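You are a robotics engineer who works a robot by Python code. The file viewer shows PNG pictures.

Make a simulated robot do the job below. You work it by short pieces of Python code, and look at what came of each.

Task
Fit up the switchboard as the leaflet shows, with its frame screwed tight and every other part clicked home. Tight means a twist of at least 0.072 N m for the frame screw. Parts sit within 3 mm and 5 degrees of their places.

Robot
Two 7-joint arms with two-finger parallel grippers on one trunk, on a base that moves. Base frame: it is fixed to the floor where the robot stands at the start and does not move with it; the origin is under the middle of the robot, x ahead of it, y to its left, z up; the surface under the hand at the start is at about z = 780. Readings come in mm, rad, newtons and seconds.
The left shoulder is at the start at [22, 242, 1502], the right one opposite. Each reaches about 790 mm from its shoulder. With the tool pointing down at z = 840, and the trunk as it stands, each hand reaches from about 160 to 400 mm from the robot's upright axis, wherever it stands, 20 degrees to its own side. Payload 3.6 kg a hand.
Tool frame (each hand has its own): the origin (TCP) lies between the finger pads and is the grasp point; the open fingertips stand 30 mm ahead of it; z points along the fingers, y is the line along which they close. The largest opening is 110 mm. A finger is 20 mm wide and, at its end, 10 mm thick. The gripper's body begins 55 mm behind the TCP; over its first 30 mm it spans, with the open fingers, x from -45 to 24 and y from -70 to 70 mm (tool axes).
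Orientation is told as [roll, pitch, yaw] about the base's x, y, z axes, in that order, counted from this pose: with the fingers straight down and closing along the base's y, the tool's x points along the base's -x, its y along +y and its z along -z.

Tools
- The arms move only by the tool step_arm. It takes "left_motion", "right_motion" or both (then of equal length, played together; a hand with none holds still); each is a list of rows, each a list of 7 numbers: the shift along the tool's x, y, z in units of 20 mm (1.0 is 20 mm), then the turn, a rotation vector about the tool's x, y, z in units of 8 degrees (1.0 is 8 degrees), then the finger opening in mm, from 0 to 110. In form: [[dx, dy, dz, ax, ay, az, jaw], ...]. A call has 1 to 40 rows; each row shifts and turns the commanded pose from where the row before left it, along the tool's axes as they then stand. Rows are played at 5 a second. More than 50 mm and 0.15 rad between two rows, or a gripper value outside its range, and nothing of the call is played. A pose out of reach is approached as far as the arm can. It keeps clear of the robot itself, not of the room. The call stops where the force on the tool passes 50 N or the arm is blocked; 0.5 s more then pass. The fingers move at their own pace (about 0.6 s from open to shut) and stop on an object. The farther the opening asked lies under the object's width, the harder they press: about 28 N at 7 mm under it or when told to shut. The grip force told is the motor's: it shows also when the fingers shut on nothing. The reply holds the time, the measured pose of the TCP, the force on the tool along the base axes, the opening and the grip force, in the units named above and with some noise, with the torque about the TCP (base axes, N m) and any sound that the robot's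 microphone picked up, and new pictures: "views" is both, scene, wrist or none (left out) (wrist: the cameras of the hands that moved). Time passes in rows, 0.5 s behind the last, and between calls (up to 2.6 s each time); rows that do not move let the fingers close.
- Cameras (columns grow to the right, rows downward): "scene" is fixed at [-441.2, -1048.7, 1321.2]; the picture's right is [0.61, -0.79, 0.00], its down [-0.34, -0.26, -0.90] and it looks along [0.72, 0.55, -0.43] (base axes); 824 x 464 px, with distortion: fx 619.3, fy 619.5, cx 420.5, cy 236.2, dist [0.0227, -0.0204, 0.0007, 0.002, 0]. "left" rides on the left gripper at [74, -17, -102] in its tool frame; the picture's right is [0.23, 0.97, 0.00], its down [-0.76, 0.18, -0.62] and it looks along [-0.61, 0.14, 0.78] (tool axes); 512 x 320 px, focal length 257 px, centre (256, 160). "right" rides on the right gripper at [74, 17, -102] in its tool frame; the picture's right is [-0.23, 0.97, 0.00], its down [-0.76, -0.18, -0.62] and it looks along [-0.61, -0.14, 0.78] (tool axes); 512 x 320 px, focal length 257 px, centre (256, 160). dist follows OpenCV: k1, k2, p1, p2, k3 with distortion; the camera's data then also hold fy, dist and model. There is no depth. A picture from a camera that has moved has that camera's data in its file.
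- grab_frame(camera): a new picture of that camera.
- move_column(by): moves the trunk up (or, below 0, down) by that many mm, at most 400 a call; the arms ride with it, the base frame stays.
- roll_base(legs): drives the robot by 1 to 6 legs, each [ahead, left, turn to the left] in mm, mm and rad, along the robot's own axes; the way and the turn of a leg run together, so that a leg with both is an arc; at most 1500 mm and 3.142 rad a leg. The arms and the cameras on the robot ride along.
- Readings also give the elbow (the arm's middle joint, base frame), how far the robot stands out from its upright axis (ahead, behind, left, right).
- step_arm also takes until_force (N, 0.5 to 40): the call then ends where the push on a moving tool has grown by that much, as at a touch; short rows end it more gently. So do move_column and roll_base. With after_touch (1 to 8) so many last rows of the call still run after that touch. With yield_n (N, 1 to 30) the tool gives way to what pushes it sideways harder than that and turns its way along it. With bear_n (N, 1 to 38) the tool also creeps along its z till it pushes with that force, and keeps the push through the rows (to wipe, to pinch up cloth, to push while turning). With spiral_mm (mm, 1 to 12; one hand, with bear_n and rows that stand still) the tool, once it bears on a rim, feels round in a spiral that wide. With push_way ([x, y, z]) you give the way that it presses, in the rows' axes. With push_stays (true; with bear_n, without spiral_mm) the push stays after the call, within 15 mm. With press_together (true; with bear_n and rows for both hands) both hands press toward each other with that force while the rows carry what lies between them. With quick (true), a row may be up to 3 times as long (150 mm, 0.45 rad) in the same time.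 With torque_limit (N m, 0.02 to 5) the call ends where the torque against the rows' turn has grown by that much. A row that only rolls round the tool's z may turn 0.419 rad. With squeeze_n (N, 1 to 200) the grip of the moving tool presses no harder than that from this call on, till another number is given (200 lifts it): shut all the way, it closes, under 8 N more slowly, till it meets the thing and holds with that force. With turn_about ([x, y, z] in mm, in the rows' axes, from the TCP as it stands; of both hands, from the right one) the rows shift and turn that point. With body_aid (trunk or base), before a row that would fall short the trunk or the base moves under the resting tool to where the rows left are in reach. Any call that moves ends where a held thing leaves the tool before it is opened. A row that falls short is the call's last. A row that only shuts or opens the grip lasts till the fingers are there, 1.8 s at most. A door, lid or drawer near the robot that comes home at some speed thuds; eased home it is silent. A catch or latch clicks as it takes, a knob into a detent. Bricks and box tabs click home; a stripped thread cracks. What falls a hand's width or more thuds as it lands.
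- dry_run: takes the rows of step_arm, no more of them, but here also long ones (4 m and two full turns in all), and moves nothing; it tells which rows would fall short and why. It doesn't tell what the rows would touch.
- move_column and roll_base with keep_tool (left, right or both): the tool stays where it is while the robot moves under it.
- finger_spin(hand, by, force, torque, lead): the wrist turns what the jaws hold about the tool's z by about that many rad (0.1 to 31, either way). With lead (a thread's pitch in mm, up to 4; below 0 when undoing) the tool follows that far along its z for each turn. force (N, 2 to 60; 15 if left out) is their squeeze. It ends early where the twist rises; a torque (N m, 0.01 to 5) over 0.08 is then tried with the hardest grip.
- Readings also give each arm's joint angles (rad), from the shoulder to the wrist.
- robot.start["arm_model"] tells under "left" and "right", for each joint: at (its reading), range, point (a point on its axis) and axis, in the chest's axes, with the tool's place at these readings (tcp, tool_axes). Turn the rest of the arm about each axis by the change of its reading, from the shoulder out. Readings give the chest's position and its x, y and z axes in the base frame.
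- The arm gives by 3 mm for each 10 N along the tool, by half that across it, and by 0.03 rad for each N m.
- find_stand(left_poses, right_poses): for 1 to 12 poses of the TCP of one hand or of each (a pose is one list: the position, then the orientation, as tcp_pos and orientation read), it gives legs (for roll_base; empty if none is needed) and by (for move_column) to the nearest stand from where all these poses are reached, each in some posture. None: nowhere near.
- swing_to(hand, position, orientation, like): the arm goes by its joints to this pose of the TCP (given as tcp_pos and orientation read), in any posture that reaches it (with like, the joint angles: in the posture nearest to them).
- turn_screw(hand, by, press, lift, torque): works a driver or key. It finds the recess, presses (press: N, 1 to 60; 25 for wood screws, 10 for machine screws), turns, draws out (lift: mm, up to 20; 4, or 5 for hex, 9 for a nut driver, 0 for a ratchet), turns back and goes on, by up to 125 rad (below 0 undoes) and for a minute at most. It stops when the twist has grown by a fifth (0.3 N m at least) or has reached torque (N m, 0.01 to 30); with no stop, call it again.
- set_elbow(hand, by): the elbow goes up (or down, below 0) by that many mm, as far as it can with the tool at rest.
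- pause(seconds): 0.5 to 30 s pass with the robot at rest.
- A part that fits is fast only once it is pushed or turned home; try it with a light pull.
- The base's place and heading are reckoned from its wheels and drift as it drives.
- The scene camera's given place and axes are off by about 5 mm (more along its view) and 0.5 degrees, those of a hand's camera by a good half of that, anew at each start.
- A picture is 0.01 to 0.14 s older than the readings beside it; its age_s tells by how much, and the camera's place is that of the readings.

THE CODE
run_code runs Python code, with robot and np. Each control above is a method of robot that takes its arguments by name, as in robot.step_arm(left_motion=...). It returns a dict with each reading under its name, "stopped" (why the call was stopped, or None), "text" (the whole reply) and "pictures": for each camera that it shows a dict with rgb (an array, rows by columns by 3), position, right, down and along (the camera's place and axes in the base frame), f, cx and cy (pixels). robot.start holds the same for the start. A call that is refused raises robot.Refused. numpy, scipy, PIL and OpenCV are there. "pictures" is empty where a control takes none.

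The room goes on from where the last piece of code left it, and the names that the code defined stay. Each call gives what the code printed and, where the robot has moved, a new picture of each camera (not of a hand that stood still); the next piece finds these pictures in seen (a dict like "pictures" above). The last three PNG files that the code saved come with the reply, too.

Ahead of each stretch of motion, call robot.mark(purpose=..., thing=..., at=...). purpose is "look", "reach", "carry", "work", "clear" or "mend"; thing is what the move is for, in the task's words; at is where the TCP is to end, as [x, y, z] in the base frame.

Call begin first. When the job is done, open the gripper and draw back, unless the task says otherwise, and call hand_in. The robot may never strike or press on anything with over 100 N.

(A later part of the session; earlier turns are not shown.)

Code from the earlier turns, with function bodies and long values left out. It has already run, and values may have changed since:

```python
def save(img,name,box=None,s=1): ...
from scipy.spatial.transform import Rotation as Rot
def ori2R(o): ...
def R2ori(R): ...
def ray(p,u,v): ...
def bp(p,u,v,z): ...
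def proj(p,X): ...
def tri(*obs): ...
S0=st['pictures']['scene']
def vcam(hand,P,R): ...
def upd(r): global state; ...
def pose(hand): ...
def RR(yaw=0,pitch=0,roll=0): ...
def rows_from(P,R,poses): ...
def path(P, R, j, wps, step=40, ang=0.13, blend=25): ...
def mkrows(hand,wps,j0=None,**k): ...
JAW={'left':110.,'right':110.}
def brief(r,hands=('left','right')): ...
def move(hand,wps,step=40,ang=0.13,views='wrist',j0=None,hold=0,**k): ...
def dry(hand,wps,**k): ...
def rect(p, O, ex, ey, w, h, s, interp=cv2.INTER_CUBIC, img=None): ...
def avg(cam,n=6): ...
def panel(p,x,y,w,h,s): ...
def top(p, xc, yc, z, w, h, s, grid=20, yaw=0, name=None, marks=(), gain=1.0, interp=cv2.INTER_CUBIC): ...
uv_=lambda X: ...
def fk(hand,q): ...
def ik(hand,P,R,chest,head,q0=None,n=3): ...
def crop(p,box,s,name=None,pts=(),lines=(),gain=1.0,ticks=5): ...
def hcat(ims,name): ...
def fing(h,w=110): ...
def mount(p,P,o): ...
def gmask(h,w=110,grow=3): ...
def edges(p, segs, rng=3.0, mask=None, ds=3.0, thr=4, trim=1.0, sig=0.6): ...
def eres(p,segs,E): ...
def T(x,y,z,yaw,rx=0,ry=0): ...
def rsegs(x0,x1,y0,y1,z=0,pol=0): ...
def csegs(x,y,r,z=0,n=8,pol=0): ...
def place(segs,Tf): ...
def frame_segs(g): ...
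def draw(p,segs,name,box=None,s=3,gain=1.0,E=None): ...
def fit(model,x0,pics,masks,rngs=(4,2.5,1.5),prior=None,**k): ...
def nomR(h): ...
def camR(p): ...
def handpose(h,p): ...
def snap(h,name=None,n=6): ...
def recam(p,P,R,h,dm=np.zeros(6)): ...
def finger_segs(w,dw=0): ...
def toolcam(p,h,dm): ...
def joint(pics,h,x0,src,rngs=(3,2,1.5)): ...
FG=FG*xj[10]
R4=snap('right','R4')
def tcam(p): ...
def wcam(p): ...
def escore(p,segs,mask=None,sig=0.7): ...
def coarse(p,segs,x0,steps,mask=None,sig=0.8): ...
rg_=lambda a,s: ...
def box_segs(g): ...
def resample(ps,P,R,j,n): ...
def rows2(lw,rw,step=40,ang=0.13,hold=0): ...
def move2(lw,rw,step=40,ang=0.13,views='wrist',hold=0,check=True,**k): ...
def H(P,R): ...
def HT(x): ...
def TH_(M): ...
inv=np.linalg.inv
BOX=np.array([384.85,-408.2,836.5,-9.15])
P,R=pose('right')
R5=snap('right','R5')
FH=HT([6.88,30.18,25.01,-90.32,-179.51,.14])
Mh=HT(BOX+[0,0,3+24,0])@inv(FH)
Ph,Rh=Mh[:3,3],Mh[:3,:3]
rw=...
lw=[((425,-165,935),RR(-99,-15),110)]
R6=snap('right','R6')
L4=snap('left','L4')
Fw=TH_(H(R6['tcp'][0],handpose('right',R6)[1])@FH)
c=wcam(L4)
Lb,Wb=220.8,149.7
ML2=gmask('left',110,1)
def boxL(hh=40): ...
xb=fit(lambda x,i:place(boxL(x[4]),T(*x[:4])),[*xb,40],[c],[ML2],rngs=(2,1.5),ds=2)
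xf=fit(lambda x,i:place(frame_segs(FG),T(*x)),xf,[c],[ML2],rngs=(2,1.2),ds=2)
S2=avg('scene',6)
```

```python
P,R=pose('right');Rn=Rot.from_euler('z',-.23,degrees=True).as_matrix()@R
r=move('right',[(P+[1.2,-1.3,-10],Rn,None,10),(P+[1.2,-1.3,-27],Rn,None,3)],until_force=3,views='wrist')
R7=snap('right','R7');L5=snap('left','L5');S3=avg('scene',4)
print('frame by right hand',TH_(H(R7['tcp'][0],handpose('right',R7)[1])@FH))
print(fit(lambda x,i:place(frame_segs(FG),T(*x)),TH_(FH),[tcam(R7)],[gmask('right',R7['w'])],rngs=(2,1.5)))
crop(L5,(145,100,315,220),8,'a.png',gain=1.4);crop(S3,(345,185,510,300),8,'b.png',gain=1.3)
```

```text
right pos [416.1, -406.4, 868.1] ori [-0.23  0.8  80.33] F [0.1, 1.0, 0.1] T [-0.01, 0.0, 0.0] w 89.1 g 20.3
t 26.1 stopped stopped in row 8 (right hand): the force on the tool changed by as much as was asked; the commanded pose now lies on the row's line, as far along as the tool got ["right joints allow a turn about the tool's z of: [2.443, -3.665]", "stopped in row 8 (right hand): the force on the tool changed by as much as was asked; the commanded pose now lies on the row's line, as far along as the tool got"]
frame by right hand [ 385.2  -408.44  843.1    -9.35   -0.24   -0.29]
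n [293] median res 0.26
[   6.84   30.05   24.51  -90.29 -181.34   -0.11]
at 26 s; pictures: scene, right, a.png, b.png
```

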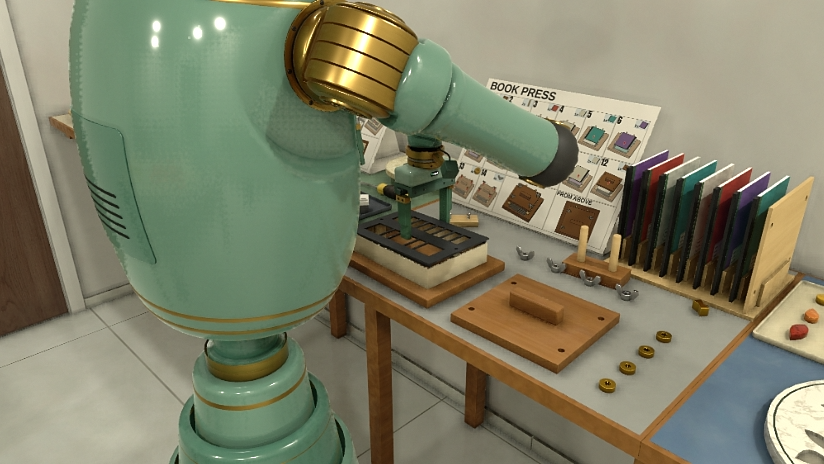

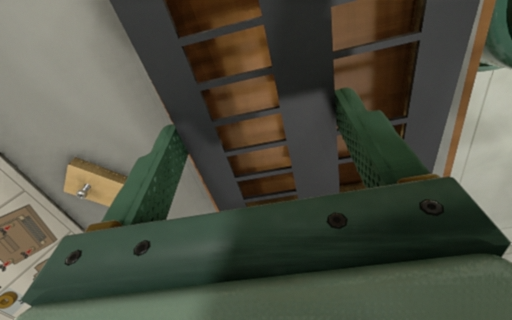

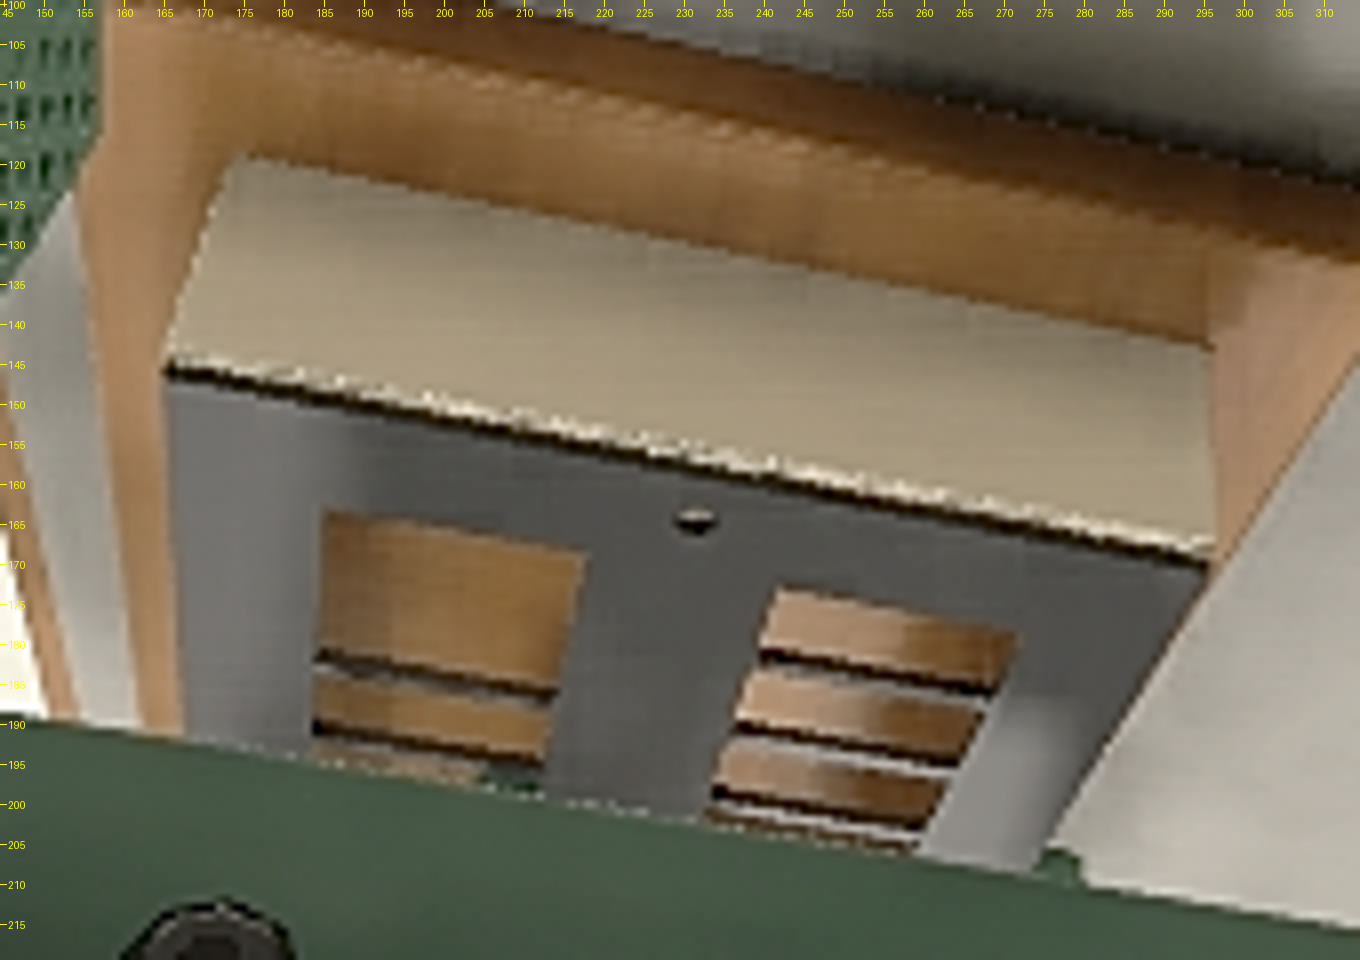

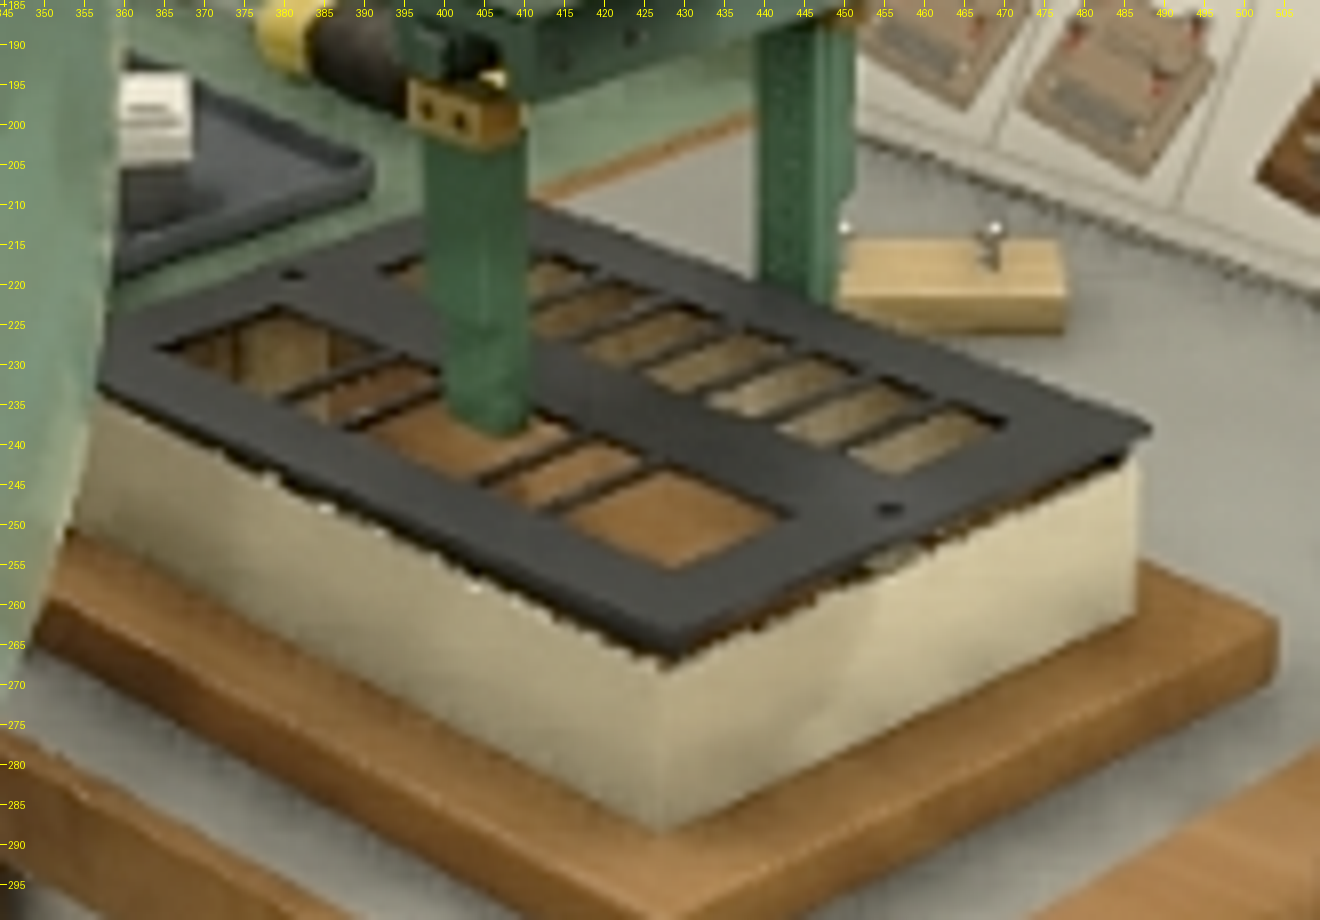

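```python
Fw=TH_(H(R7['tcp'][0],handpose('right',R7)[1])@HT([6.84,30.05,24.51,-90.29,-181.34,-.11]));print(Fw)
c=wcam(L5);print(c['position']-wcam(L4)['position'])
xb=fit(lambda x,i:place(boxL(37.8)[:3],T(x[0],x[1],836.04,x[2])),[382.93,-408.41,-9.6],[c],[ML2],rngs=(2,1.5),ds=2);print('box L',xb)
for z in(843.5,844.5,845.5):
    xf=fit(lambda x,i:place(frame_segs(FG),T(x[0],x[1],z,x[2],Fw[4],Fw[5])),[383.5,-408.5,-9.6],[c],[ML2],rngs=(2,1.2),ds=2);print('frame L',z,xf)
def boxS(hh=37.8):
    a,b=Wb/2,Lb/2
    return [((-a,60,-hh),(-a,-b,-hh),0),((-a,-b,-hh),(a,-b,-hh),0),((a,-b,0),(a,-b,-hh),0),((-a,-b,0),(-a,-b,-hh),0)]
# scene: the empty box gives the rim; keep the height that the hand cameras give, less the scene's own offset
xs=fit(lambda x,i:place(boxS(x[4])+rsegs(-Wb/2,Wb/2,-Lb/2,Lb/2)[:3],T(*x[:4])),[376,-410,830,-9.5,37.8],[S0],[None],rngs=(2,1.2));print('box S',xs)
mS=np.zeros((464,824),bool);mS[:,:361]=1;mS[180:241,394:413]=1;mS[180:226,436:453]=1
xf=fit(lambda x,i:place(frame_segs(FG),T(x[0],x[1],xs[2]+7.1,x[2],Fw[4],Fw[5])),[xs[0],xs[1]-1,-9.6],[S3],[mS],rngs=(2,1.2));print('frame S',xf)
draw(S3,place(frame_segs(FG),T(xf[0],xf[1],xs[2]+7.1,xf[2],Fw[4],Fw[5]))+place(boxS(xs[4])+rsegs(-Wb/2,Wb/2,-Lb/2,Lb/2)[:3],T(*xs[:4])),'a.png',(345,195,510,300),9)
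```

```text
[ 385.34 -408.41  843.6    -9.39   -2.07   -0.04]
[-0.1   0.02  0.07]
n [103] median res 0.09
box L [ 383.24 -408.37   -9.5 ]
n [452] median res 0.43
frame L 843.5 [ 383.97 -407.3    -9.93]
n [451] median res 0.29
frame L 844.5 [ 384.42 -405.93   -9.8 ]
n [437] median res 0.25
frame L 845.5 [ 384.11 -408.63   -9.77]
n [296] median res 0.16
box S [ 392.42 -396.55  819.44   -9.08   40.74]
n [573] median res 0.31
frame S [ 389.97 -400.62   -8.87]
at 26 s; pictures: a.png
```

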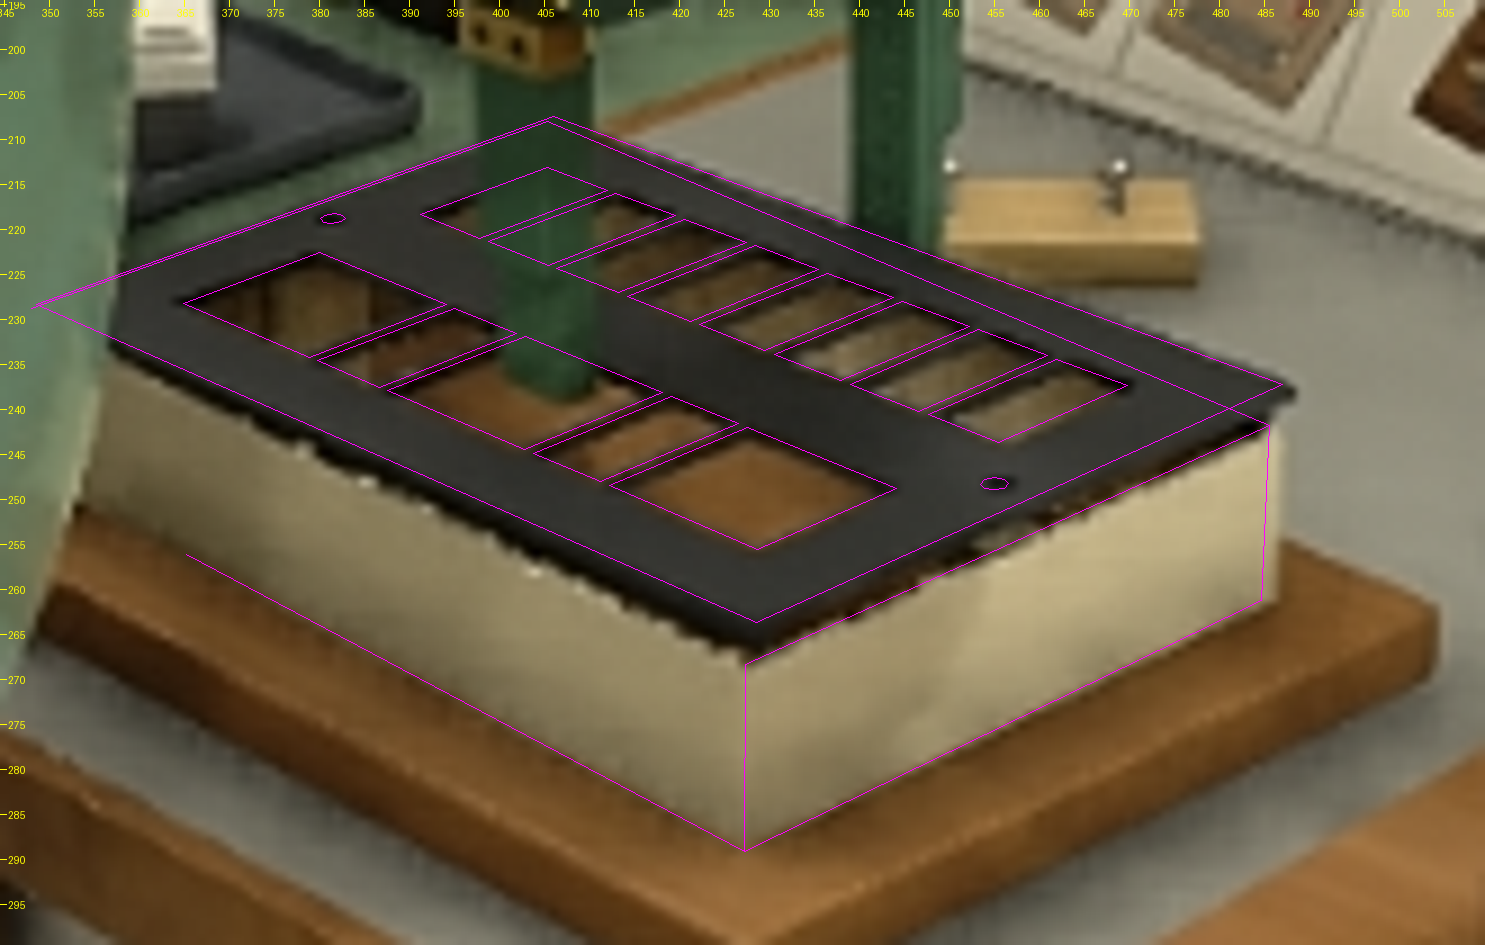

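```python
XF=np.array([np.cos(np.radians(-9.3)),np.sin(np.radians(-9.3)),0]);YF=np.array([-XF[1],XF[0],0]);Z=np.array([0,0,1.])
def rel(hand,ds,jaw=None,views='wrist',hold=0,**k):
    # small shifts in base axes, one row each, from the commanded pose
    R=pose(hand)[1];j=JAW[hand] if jaw is None else jaw
    rows=[[*map(float,R.T@np.array(d,float)/20),0,0,0,float(j)] for d in ds]+[[0,0,0,0,0,0,float(j)]]*hold
    r=upd(robot.step_arm(**{hand+'_motion':rows},views=views,**k));JAW[hand]=j;brief(r,(hand,));return r
r=rel('right',[YF*1.2+Z*.3,YF*1.2,-Z*1.5,-Z*1.5,-Z*1.5],until_force=3.5)
R7=snap('right','R7');L5=snap('left','L5');S3=avg('scene',4)
x=fit(lambda x,i:place(frame_segs(FG),T(*x)),[6.84,30.05,24.51,-90.29,-180.5,-.11],[tcam(R7)],[gmask('right',R7['w'])],rngs=(2.5,2,1.5));print(x)
print('frame by right hand',TH_(H(R7['tcp'][0],handpose('right',R7)[1])@HT(x)))
crop(L5,(145,100,315,220),8,'a.png',gain=1.4);crop(S3,(345,185,510,300),8,'b.png',gain=1.3)
```

```text
right pos [415.8, -404.2, 868.4] ori [ 0.11  0.4  80.33] F [0.0, 0.6, -0.8] T [0.01, -0.05, 0.0] w 89.1 g 20.1
t 27.5 stopped stopped in row 5 (right hand): the force on the tool changed by as much as was asked; the commanded pose now lies on the row's line, as far along as the tool got ["right joints allow a turn about the tool's z of: [2.443, -3.665]", "stopped in row 5 (right hand): the force on the tool changed by as much as was asked; the commanded pose now lies on the row's line, as far along as the tool got"]
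n [293] median res 0.31
[   6.95   29.92   24.4   -90.5  -181.51   -0.18]
frame by right hand [ 385.03 -406.14  844.14   -9.25   -1.93    0.36]
at 27 s; pictures: scene, a.png, b.png
```

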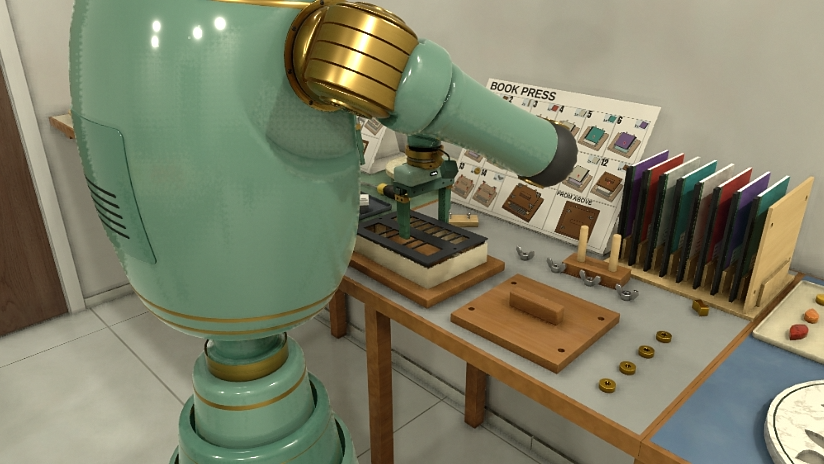

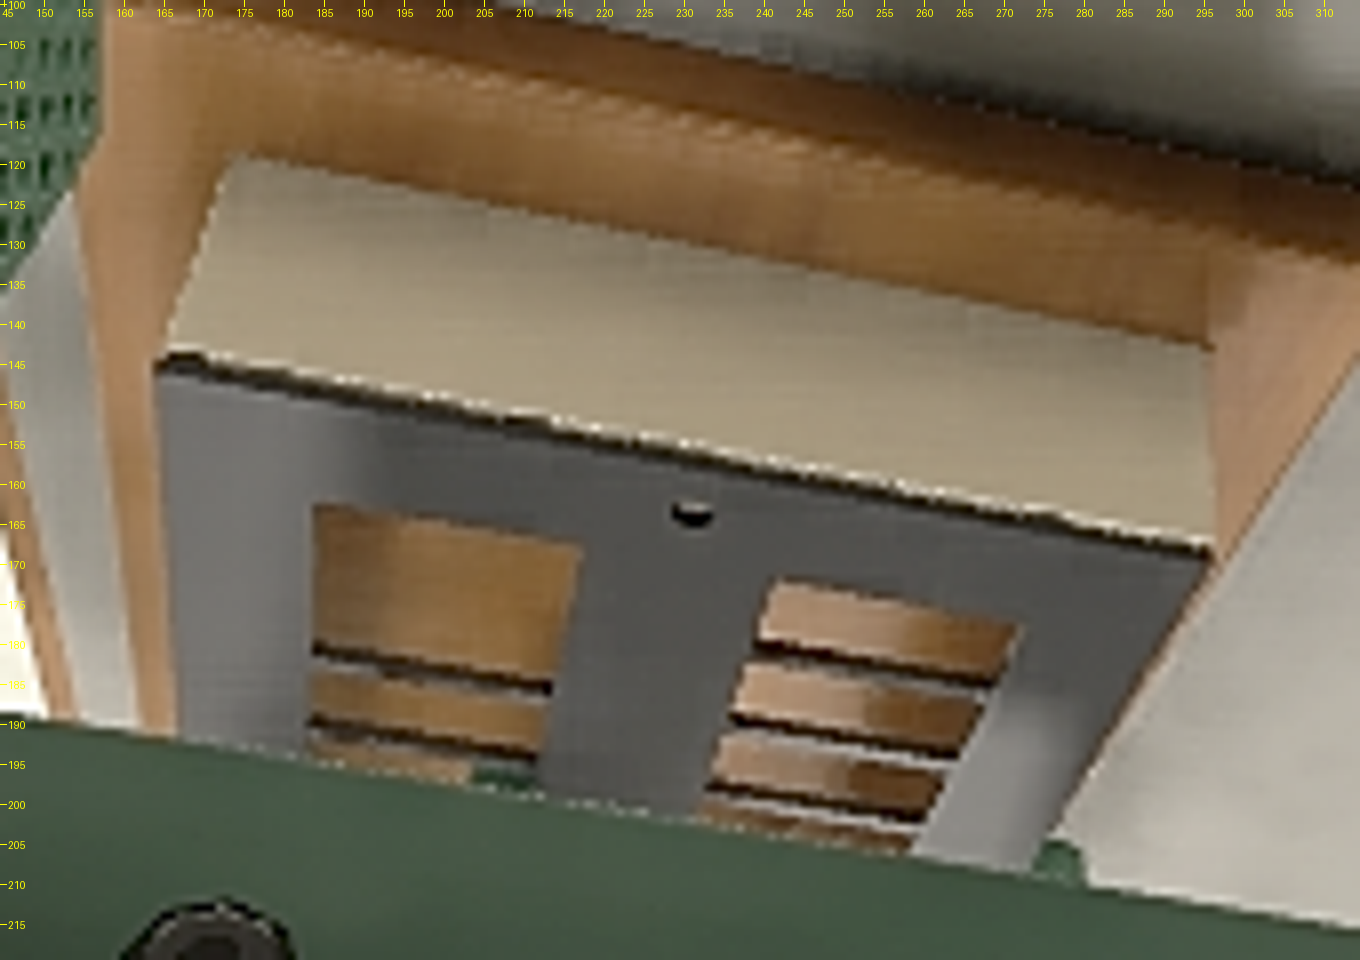

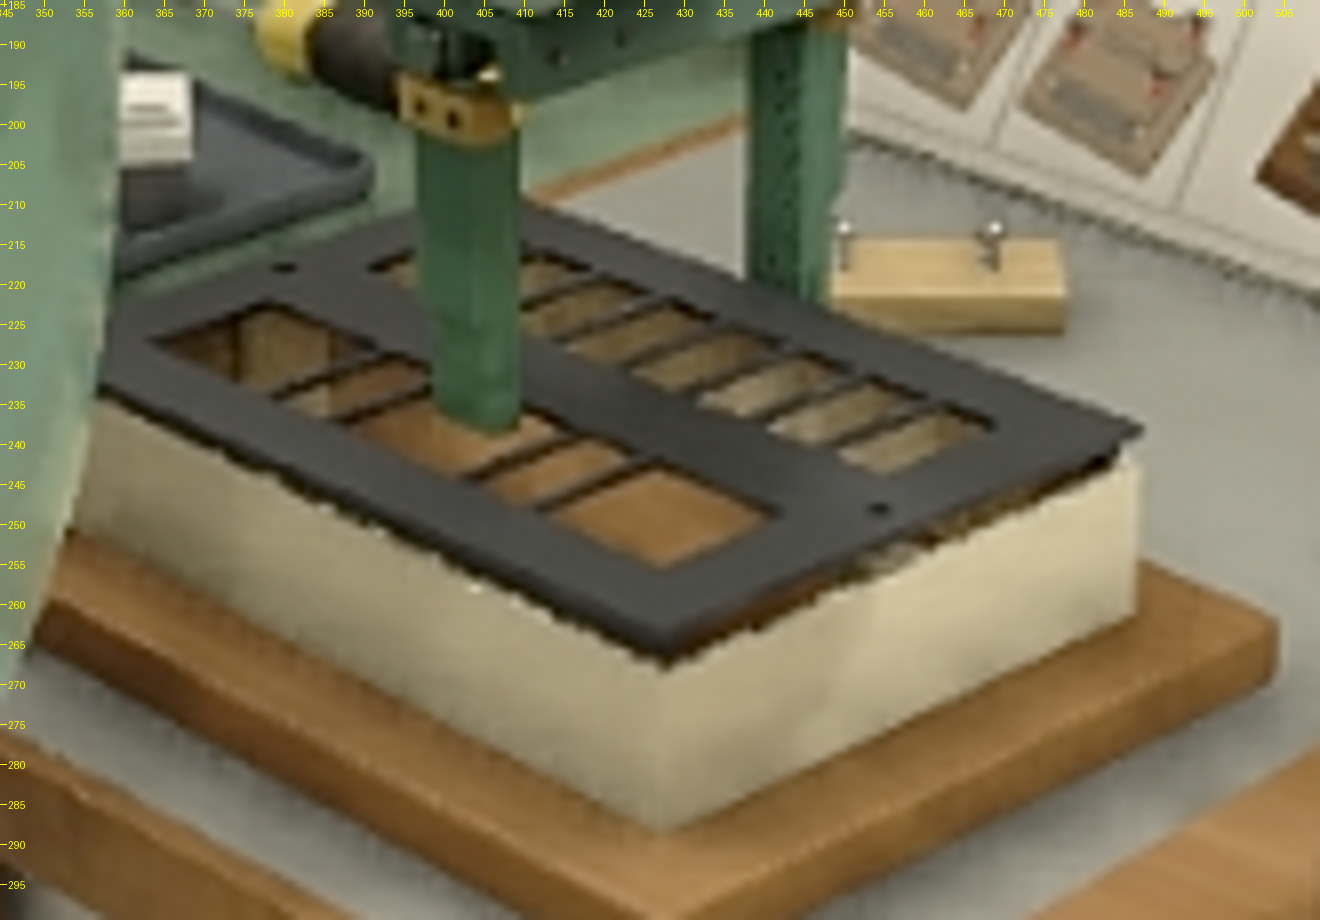

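```python
def frame_near(g,sgn=1):
    Lf,Wf,pit,rib,wl,ro,hd_,hr=g
    s=[((-Wf/2,Lf/2,0),(-Wf/2,0,0),0),((Wf/2,Lf/2,0),(Wf/2,0,0),0),((-Wf/2,Lf/2,0),(Wf/2,Lf/2,0),0)]
    for x in(-ro,ro): s.append(((x-wl/2,4*pit-rib/2,0),(x+wl/2,4*pit-rib/2,0),0))
    s+=[((-ro-wl/2,4*pit-rib/2,0),(-ro-wl/2,2*pit+rib/2,0),0),((ro+wl/2,4*pit-rib/2,0),(ro+wl/2,3*pit+rib/2,0),0)]
    return s
c=wcam(L5)
x=fit(lambda x,i:place(frame_near(FG),T(*x,-1.93,.36)),[383.8,-407,845.5,-9.7],[c],[ML2],rngs=(1.5,1,1),ds=2);print('frame',x)
c4=wcam(L4)
x4=fit(lambda x,i:place(frame_near(FG),T(*x,.28,.05)),[382,-407,866.7,-9.4],[c4],[ML2],rngs=(1.5,1,1),ds=2);print('frame in air',x4,'by right hand 383.5 -407 864.1')
a,b=Wb/2,Lb/2
draw(c,place(frame_near(FG),T(*x,-1.93,.36))+place(boxL(37.8)[:5]+[((-a,b,0),(a,b,0),0)],T(383.24,-408.37,836.04,-9.5)),'a.png',(155,130,225,175),20,gain=1.5)
crop(c,(155,130,225,175),20,'b.png',gain=1.5);crop(S3,(415,225,495,275),18,'c.png',gain=1.6)
```

```text
n [224] median res 0.13
frame [ 384.33 -404.54  846.68   -9.74]
n [173] median res 0.1
frame in air [ 381.82 -406.8   866.36   -9.46] by right hand 383.5 -407 864.1
at 27 s; pictures: a.png, b.png, c.png
```

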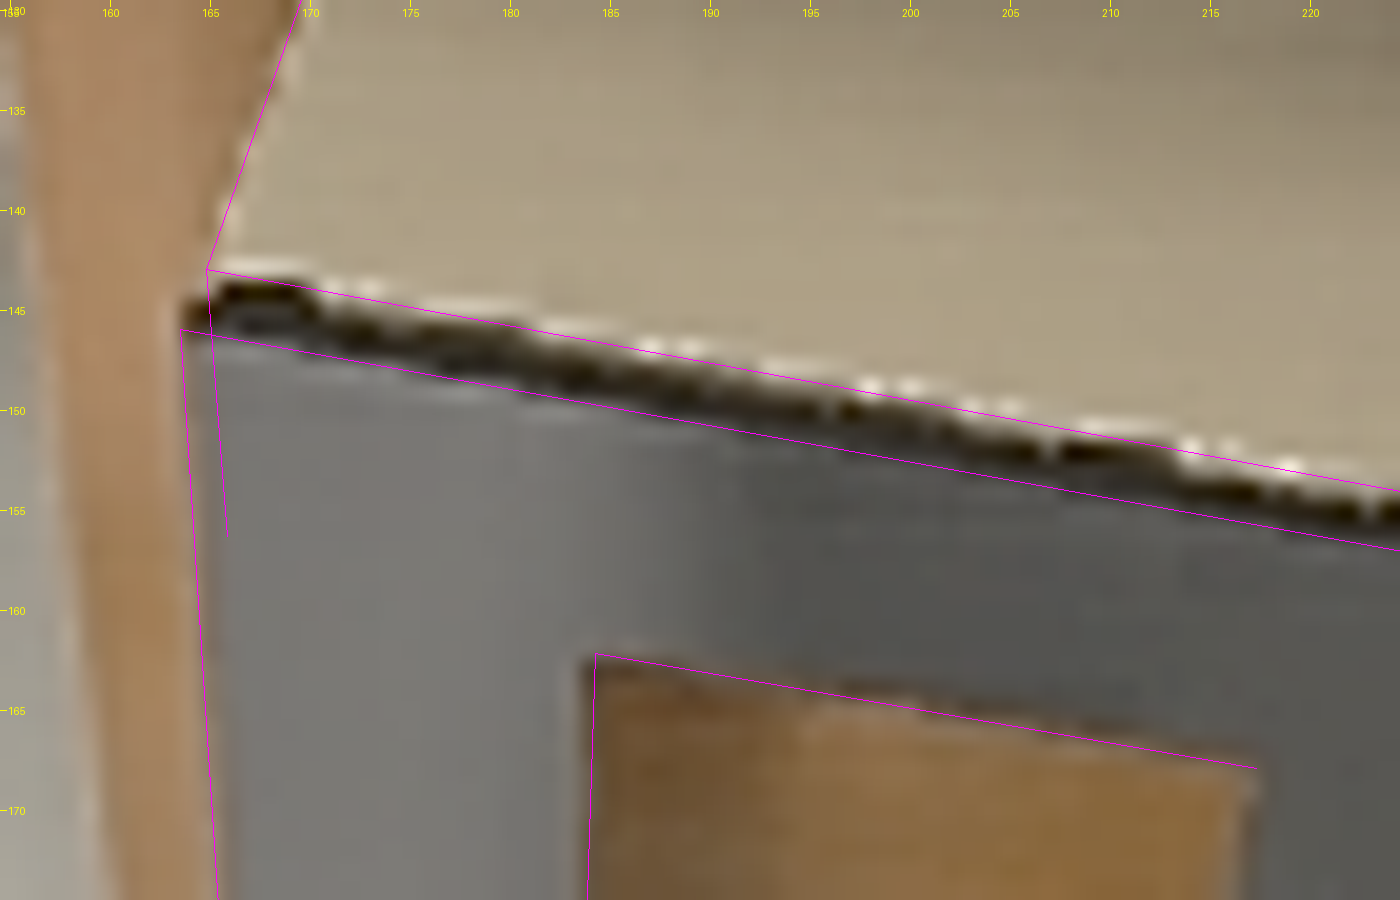

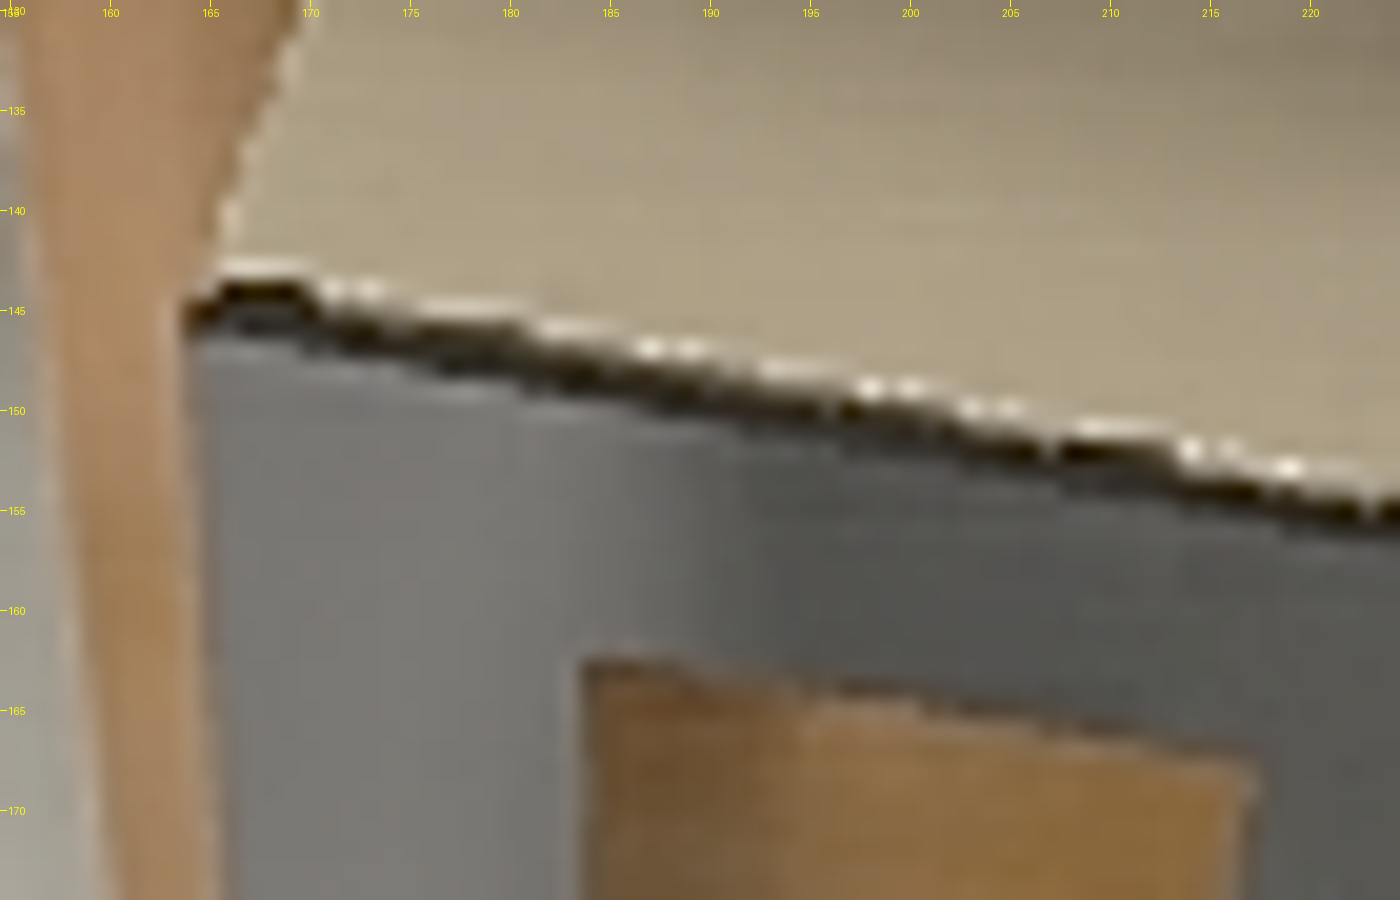

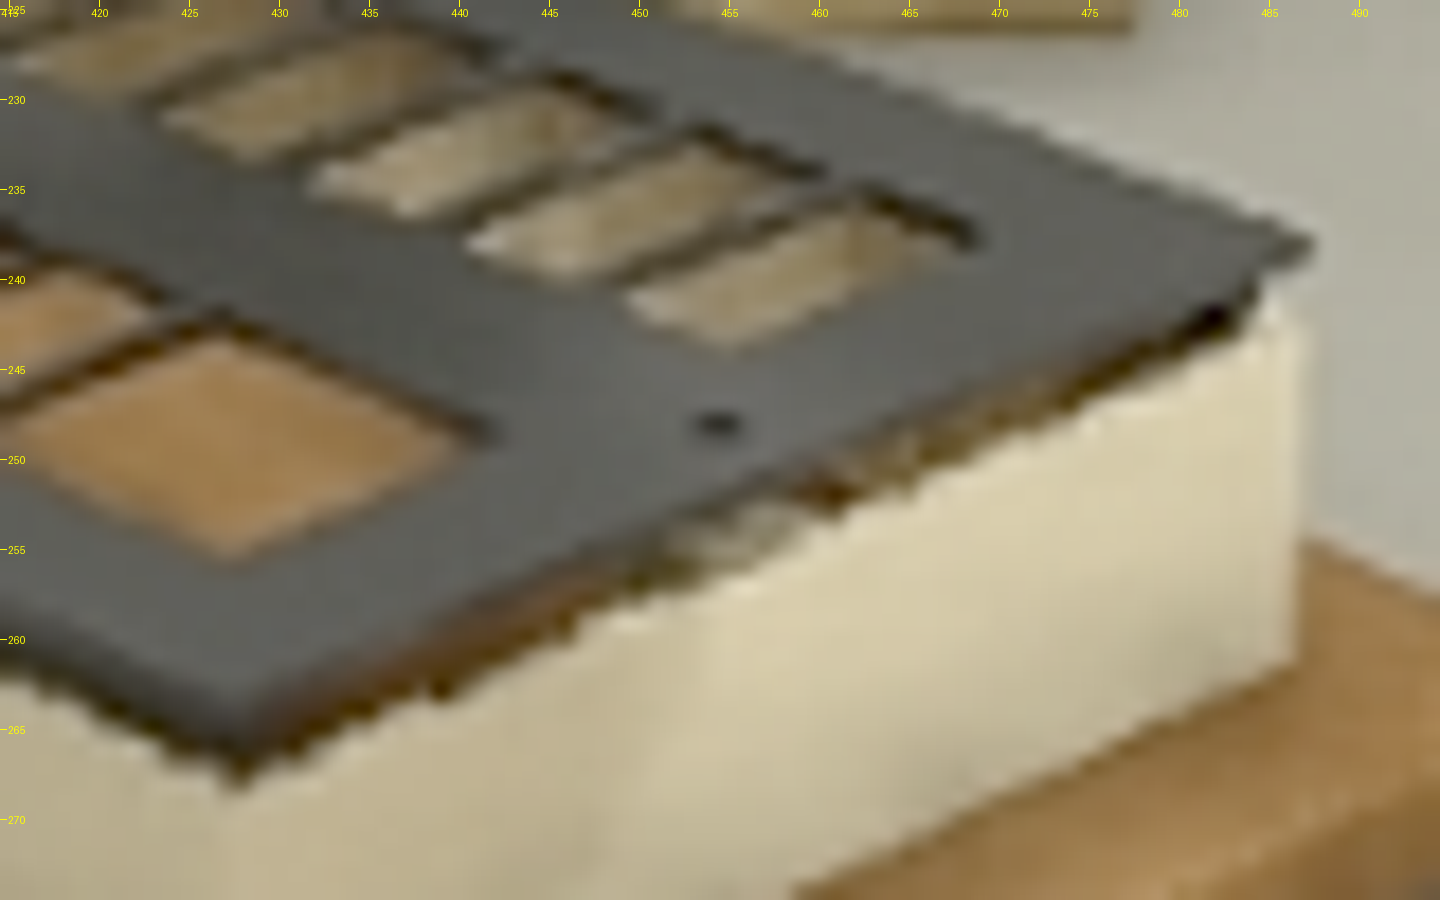

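```python
r=rel('right',[YF*.7+Z*.2,YF*.7,YF*.7,YF*.7],until_force=2.5,views='none')
r=rel('right',[-Z*1.5]*3,until_force=4)
R7=snap('right','R7');L5=snap('left','L5');S3=avg('scene',4)
x=fit(lambda x,i:place(frame_segs(FG),T(*x)),[6.84,30.05,24.51,-90.29,-180.5,-.11],[tcam(R7)],[gmask('right',R7['w'])],rngs=(2.5,2,1.5));print(x)
print('frame by right hand',TH_(H(R7['tcp'][0],handpose('right',R7)[1])@HT(x)))
crop(L5,(145,100,315,220),8,'a.png',gain=1.4);crop(S3,(345,185,510,300),8,'b.png',gain=1.3)
```

```text
right pos [416.2, -402.6, 866.8] ori [ 0.06  0.46 80.5 ] F [-0.6, -3.4, 0.5] T [-0.08, -0.07, 0.07] w 89.1 g 19.9
t 29.0 stopped stopped in row 4 (right hand): the force on the tool changed by as much as was asked; the commanded pose now lies on the row's line, as far along as the tool got ["right joints allow a turn about the tool's z of: [2.443, -3.665]", "stopped in row 4 (right hand): the force on the tool changed by as much as was asked; the commanded pose now lies on the row's line, as far along as the tool got"]
right pos [416.7, -402.8, 866.9] ori [ 0.17  0.4  80.44] F [0.1, -0.2, -0.2] T [-0.07, -0.01, 0.05] w 89.1 g 19.5
t 30.1 stopped stopped in row 3 (right hand): the force on the tool changed by as much as was asked; the commanded pose now lies on the row's line, as far along as the tool got ["right joints allow a turn about the tool's z of: [2.443, -3.665]", "stopped in row 3 (right hand): the force on the tool changed by as much as was asked; the commanded pose now lies on the row's line, as far along as the tool got"]
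n [294] median res 0.29
[   6.91   29.96   24.45  -90.45 -181.47   -0.17]
frame by right hand [ 385.9  -404.77  842.6    -9.18   -1.9     0.36]
at 30 s; pictures: scene, a.png, b.png
```

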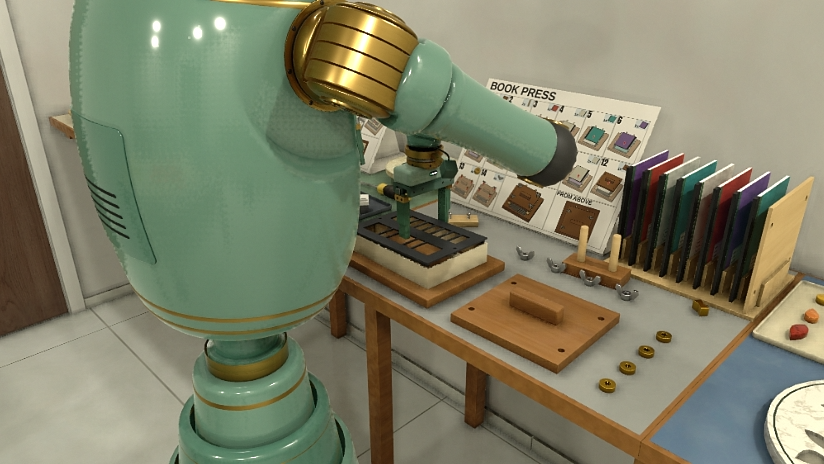

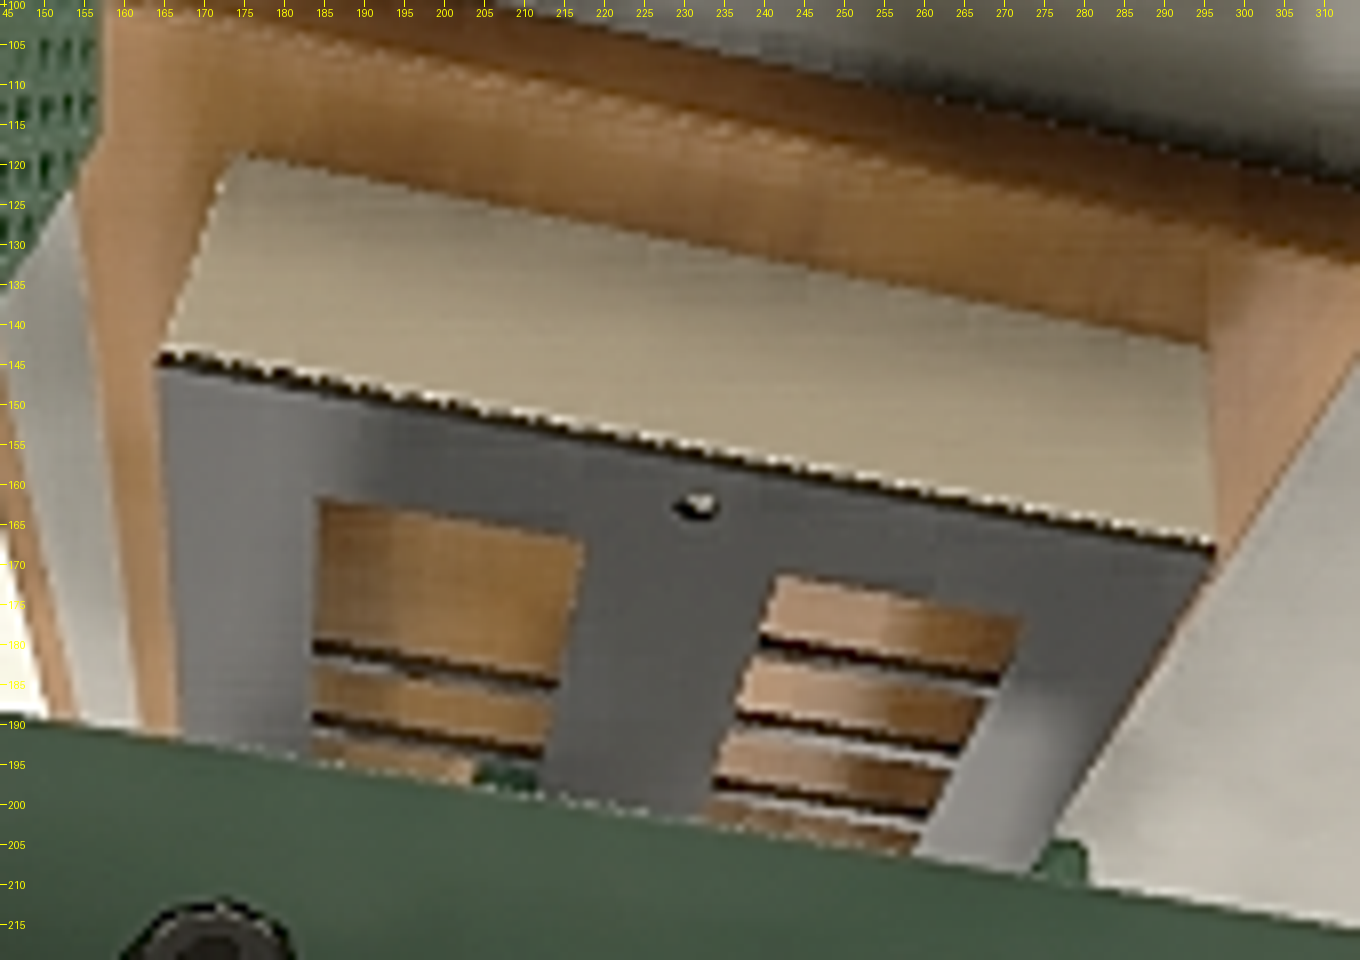

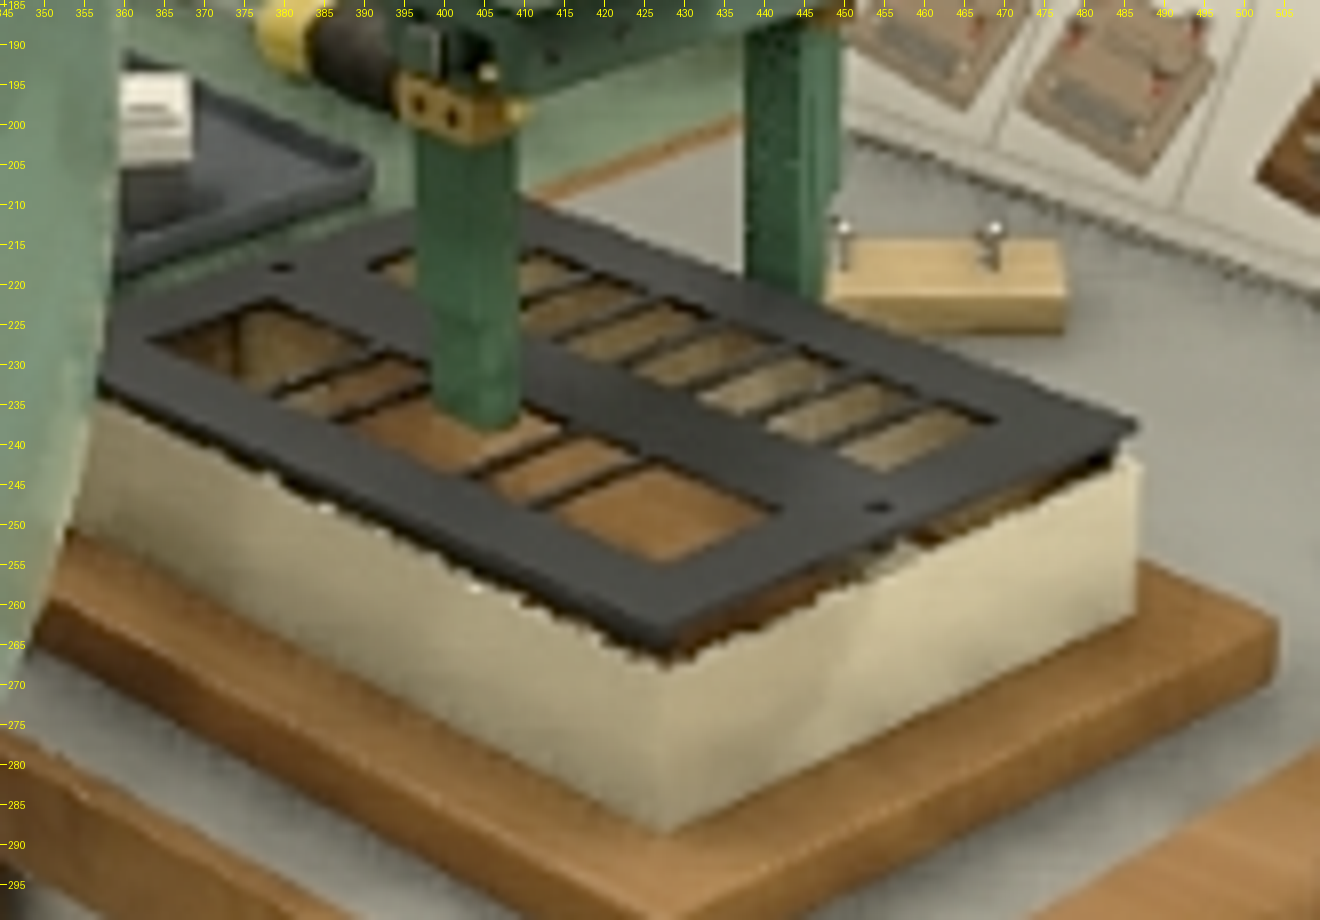

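```python
robot.mark(purpose='clear',thing='frame',at=[417,-403,905])
r=rel('right',[Z*0,Z*0,Z*0,Z*8,Z*15,Z*15],jaw=98)
R8=snap('right','R8');L6=snap('left','L6');S4=avg('scene',4)
c=wcam(R8);m=gmask('right',R8['w'])
x=coarse(c,frame_segs(FG),[385.5,-405,839.5,-9.2],[rg_(2,1),rg_(3,1),rg_(2,1),[0]],m)
x=fit(lambda x,i:place(frame_segs(FG),T(*x)),[*x,0,0],[c],[m],rngs=(2.5,2,1.5));print(x)
crop(L6,(145,100,315,220),8,'a.png',gain=1.4);crop(S4,(345,185,510,300),8,'b.png',gain=1.3)
```

```text
right pos [416.0, -402.7, 905.3] ori [-0.23  0.17 80.44] F [1.1, 0.7, 0.4] T [-0.02, -0.01, -0.01] w 97.9 g 0.1
t 32.0 stopped None ["right joints allow a turn about the tool's z of: [2.443, -3.84]"]
n [409] median res 0.21
[ 385.61 -404.99  838.47   -9.09    0.21    0.14]
at 32 s; pictures: scene, right, a.png, b.png
```

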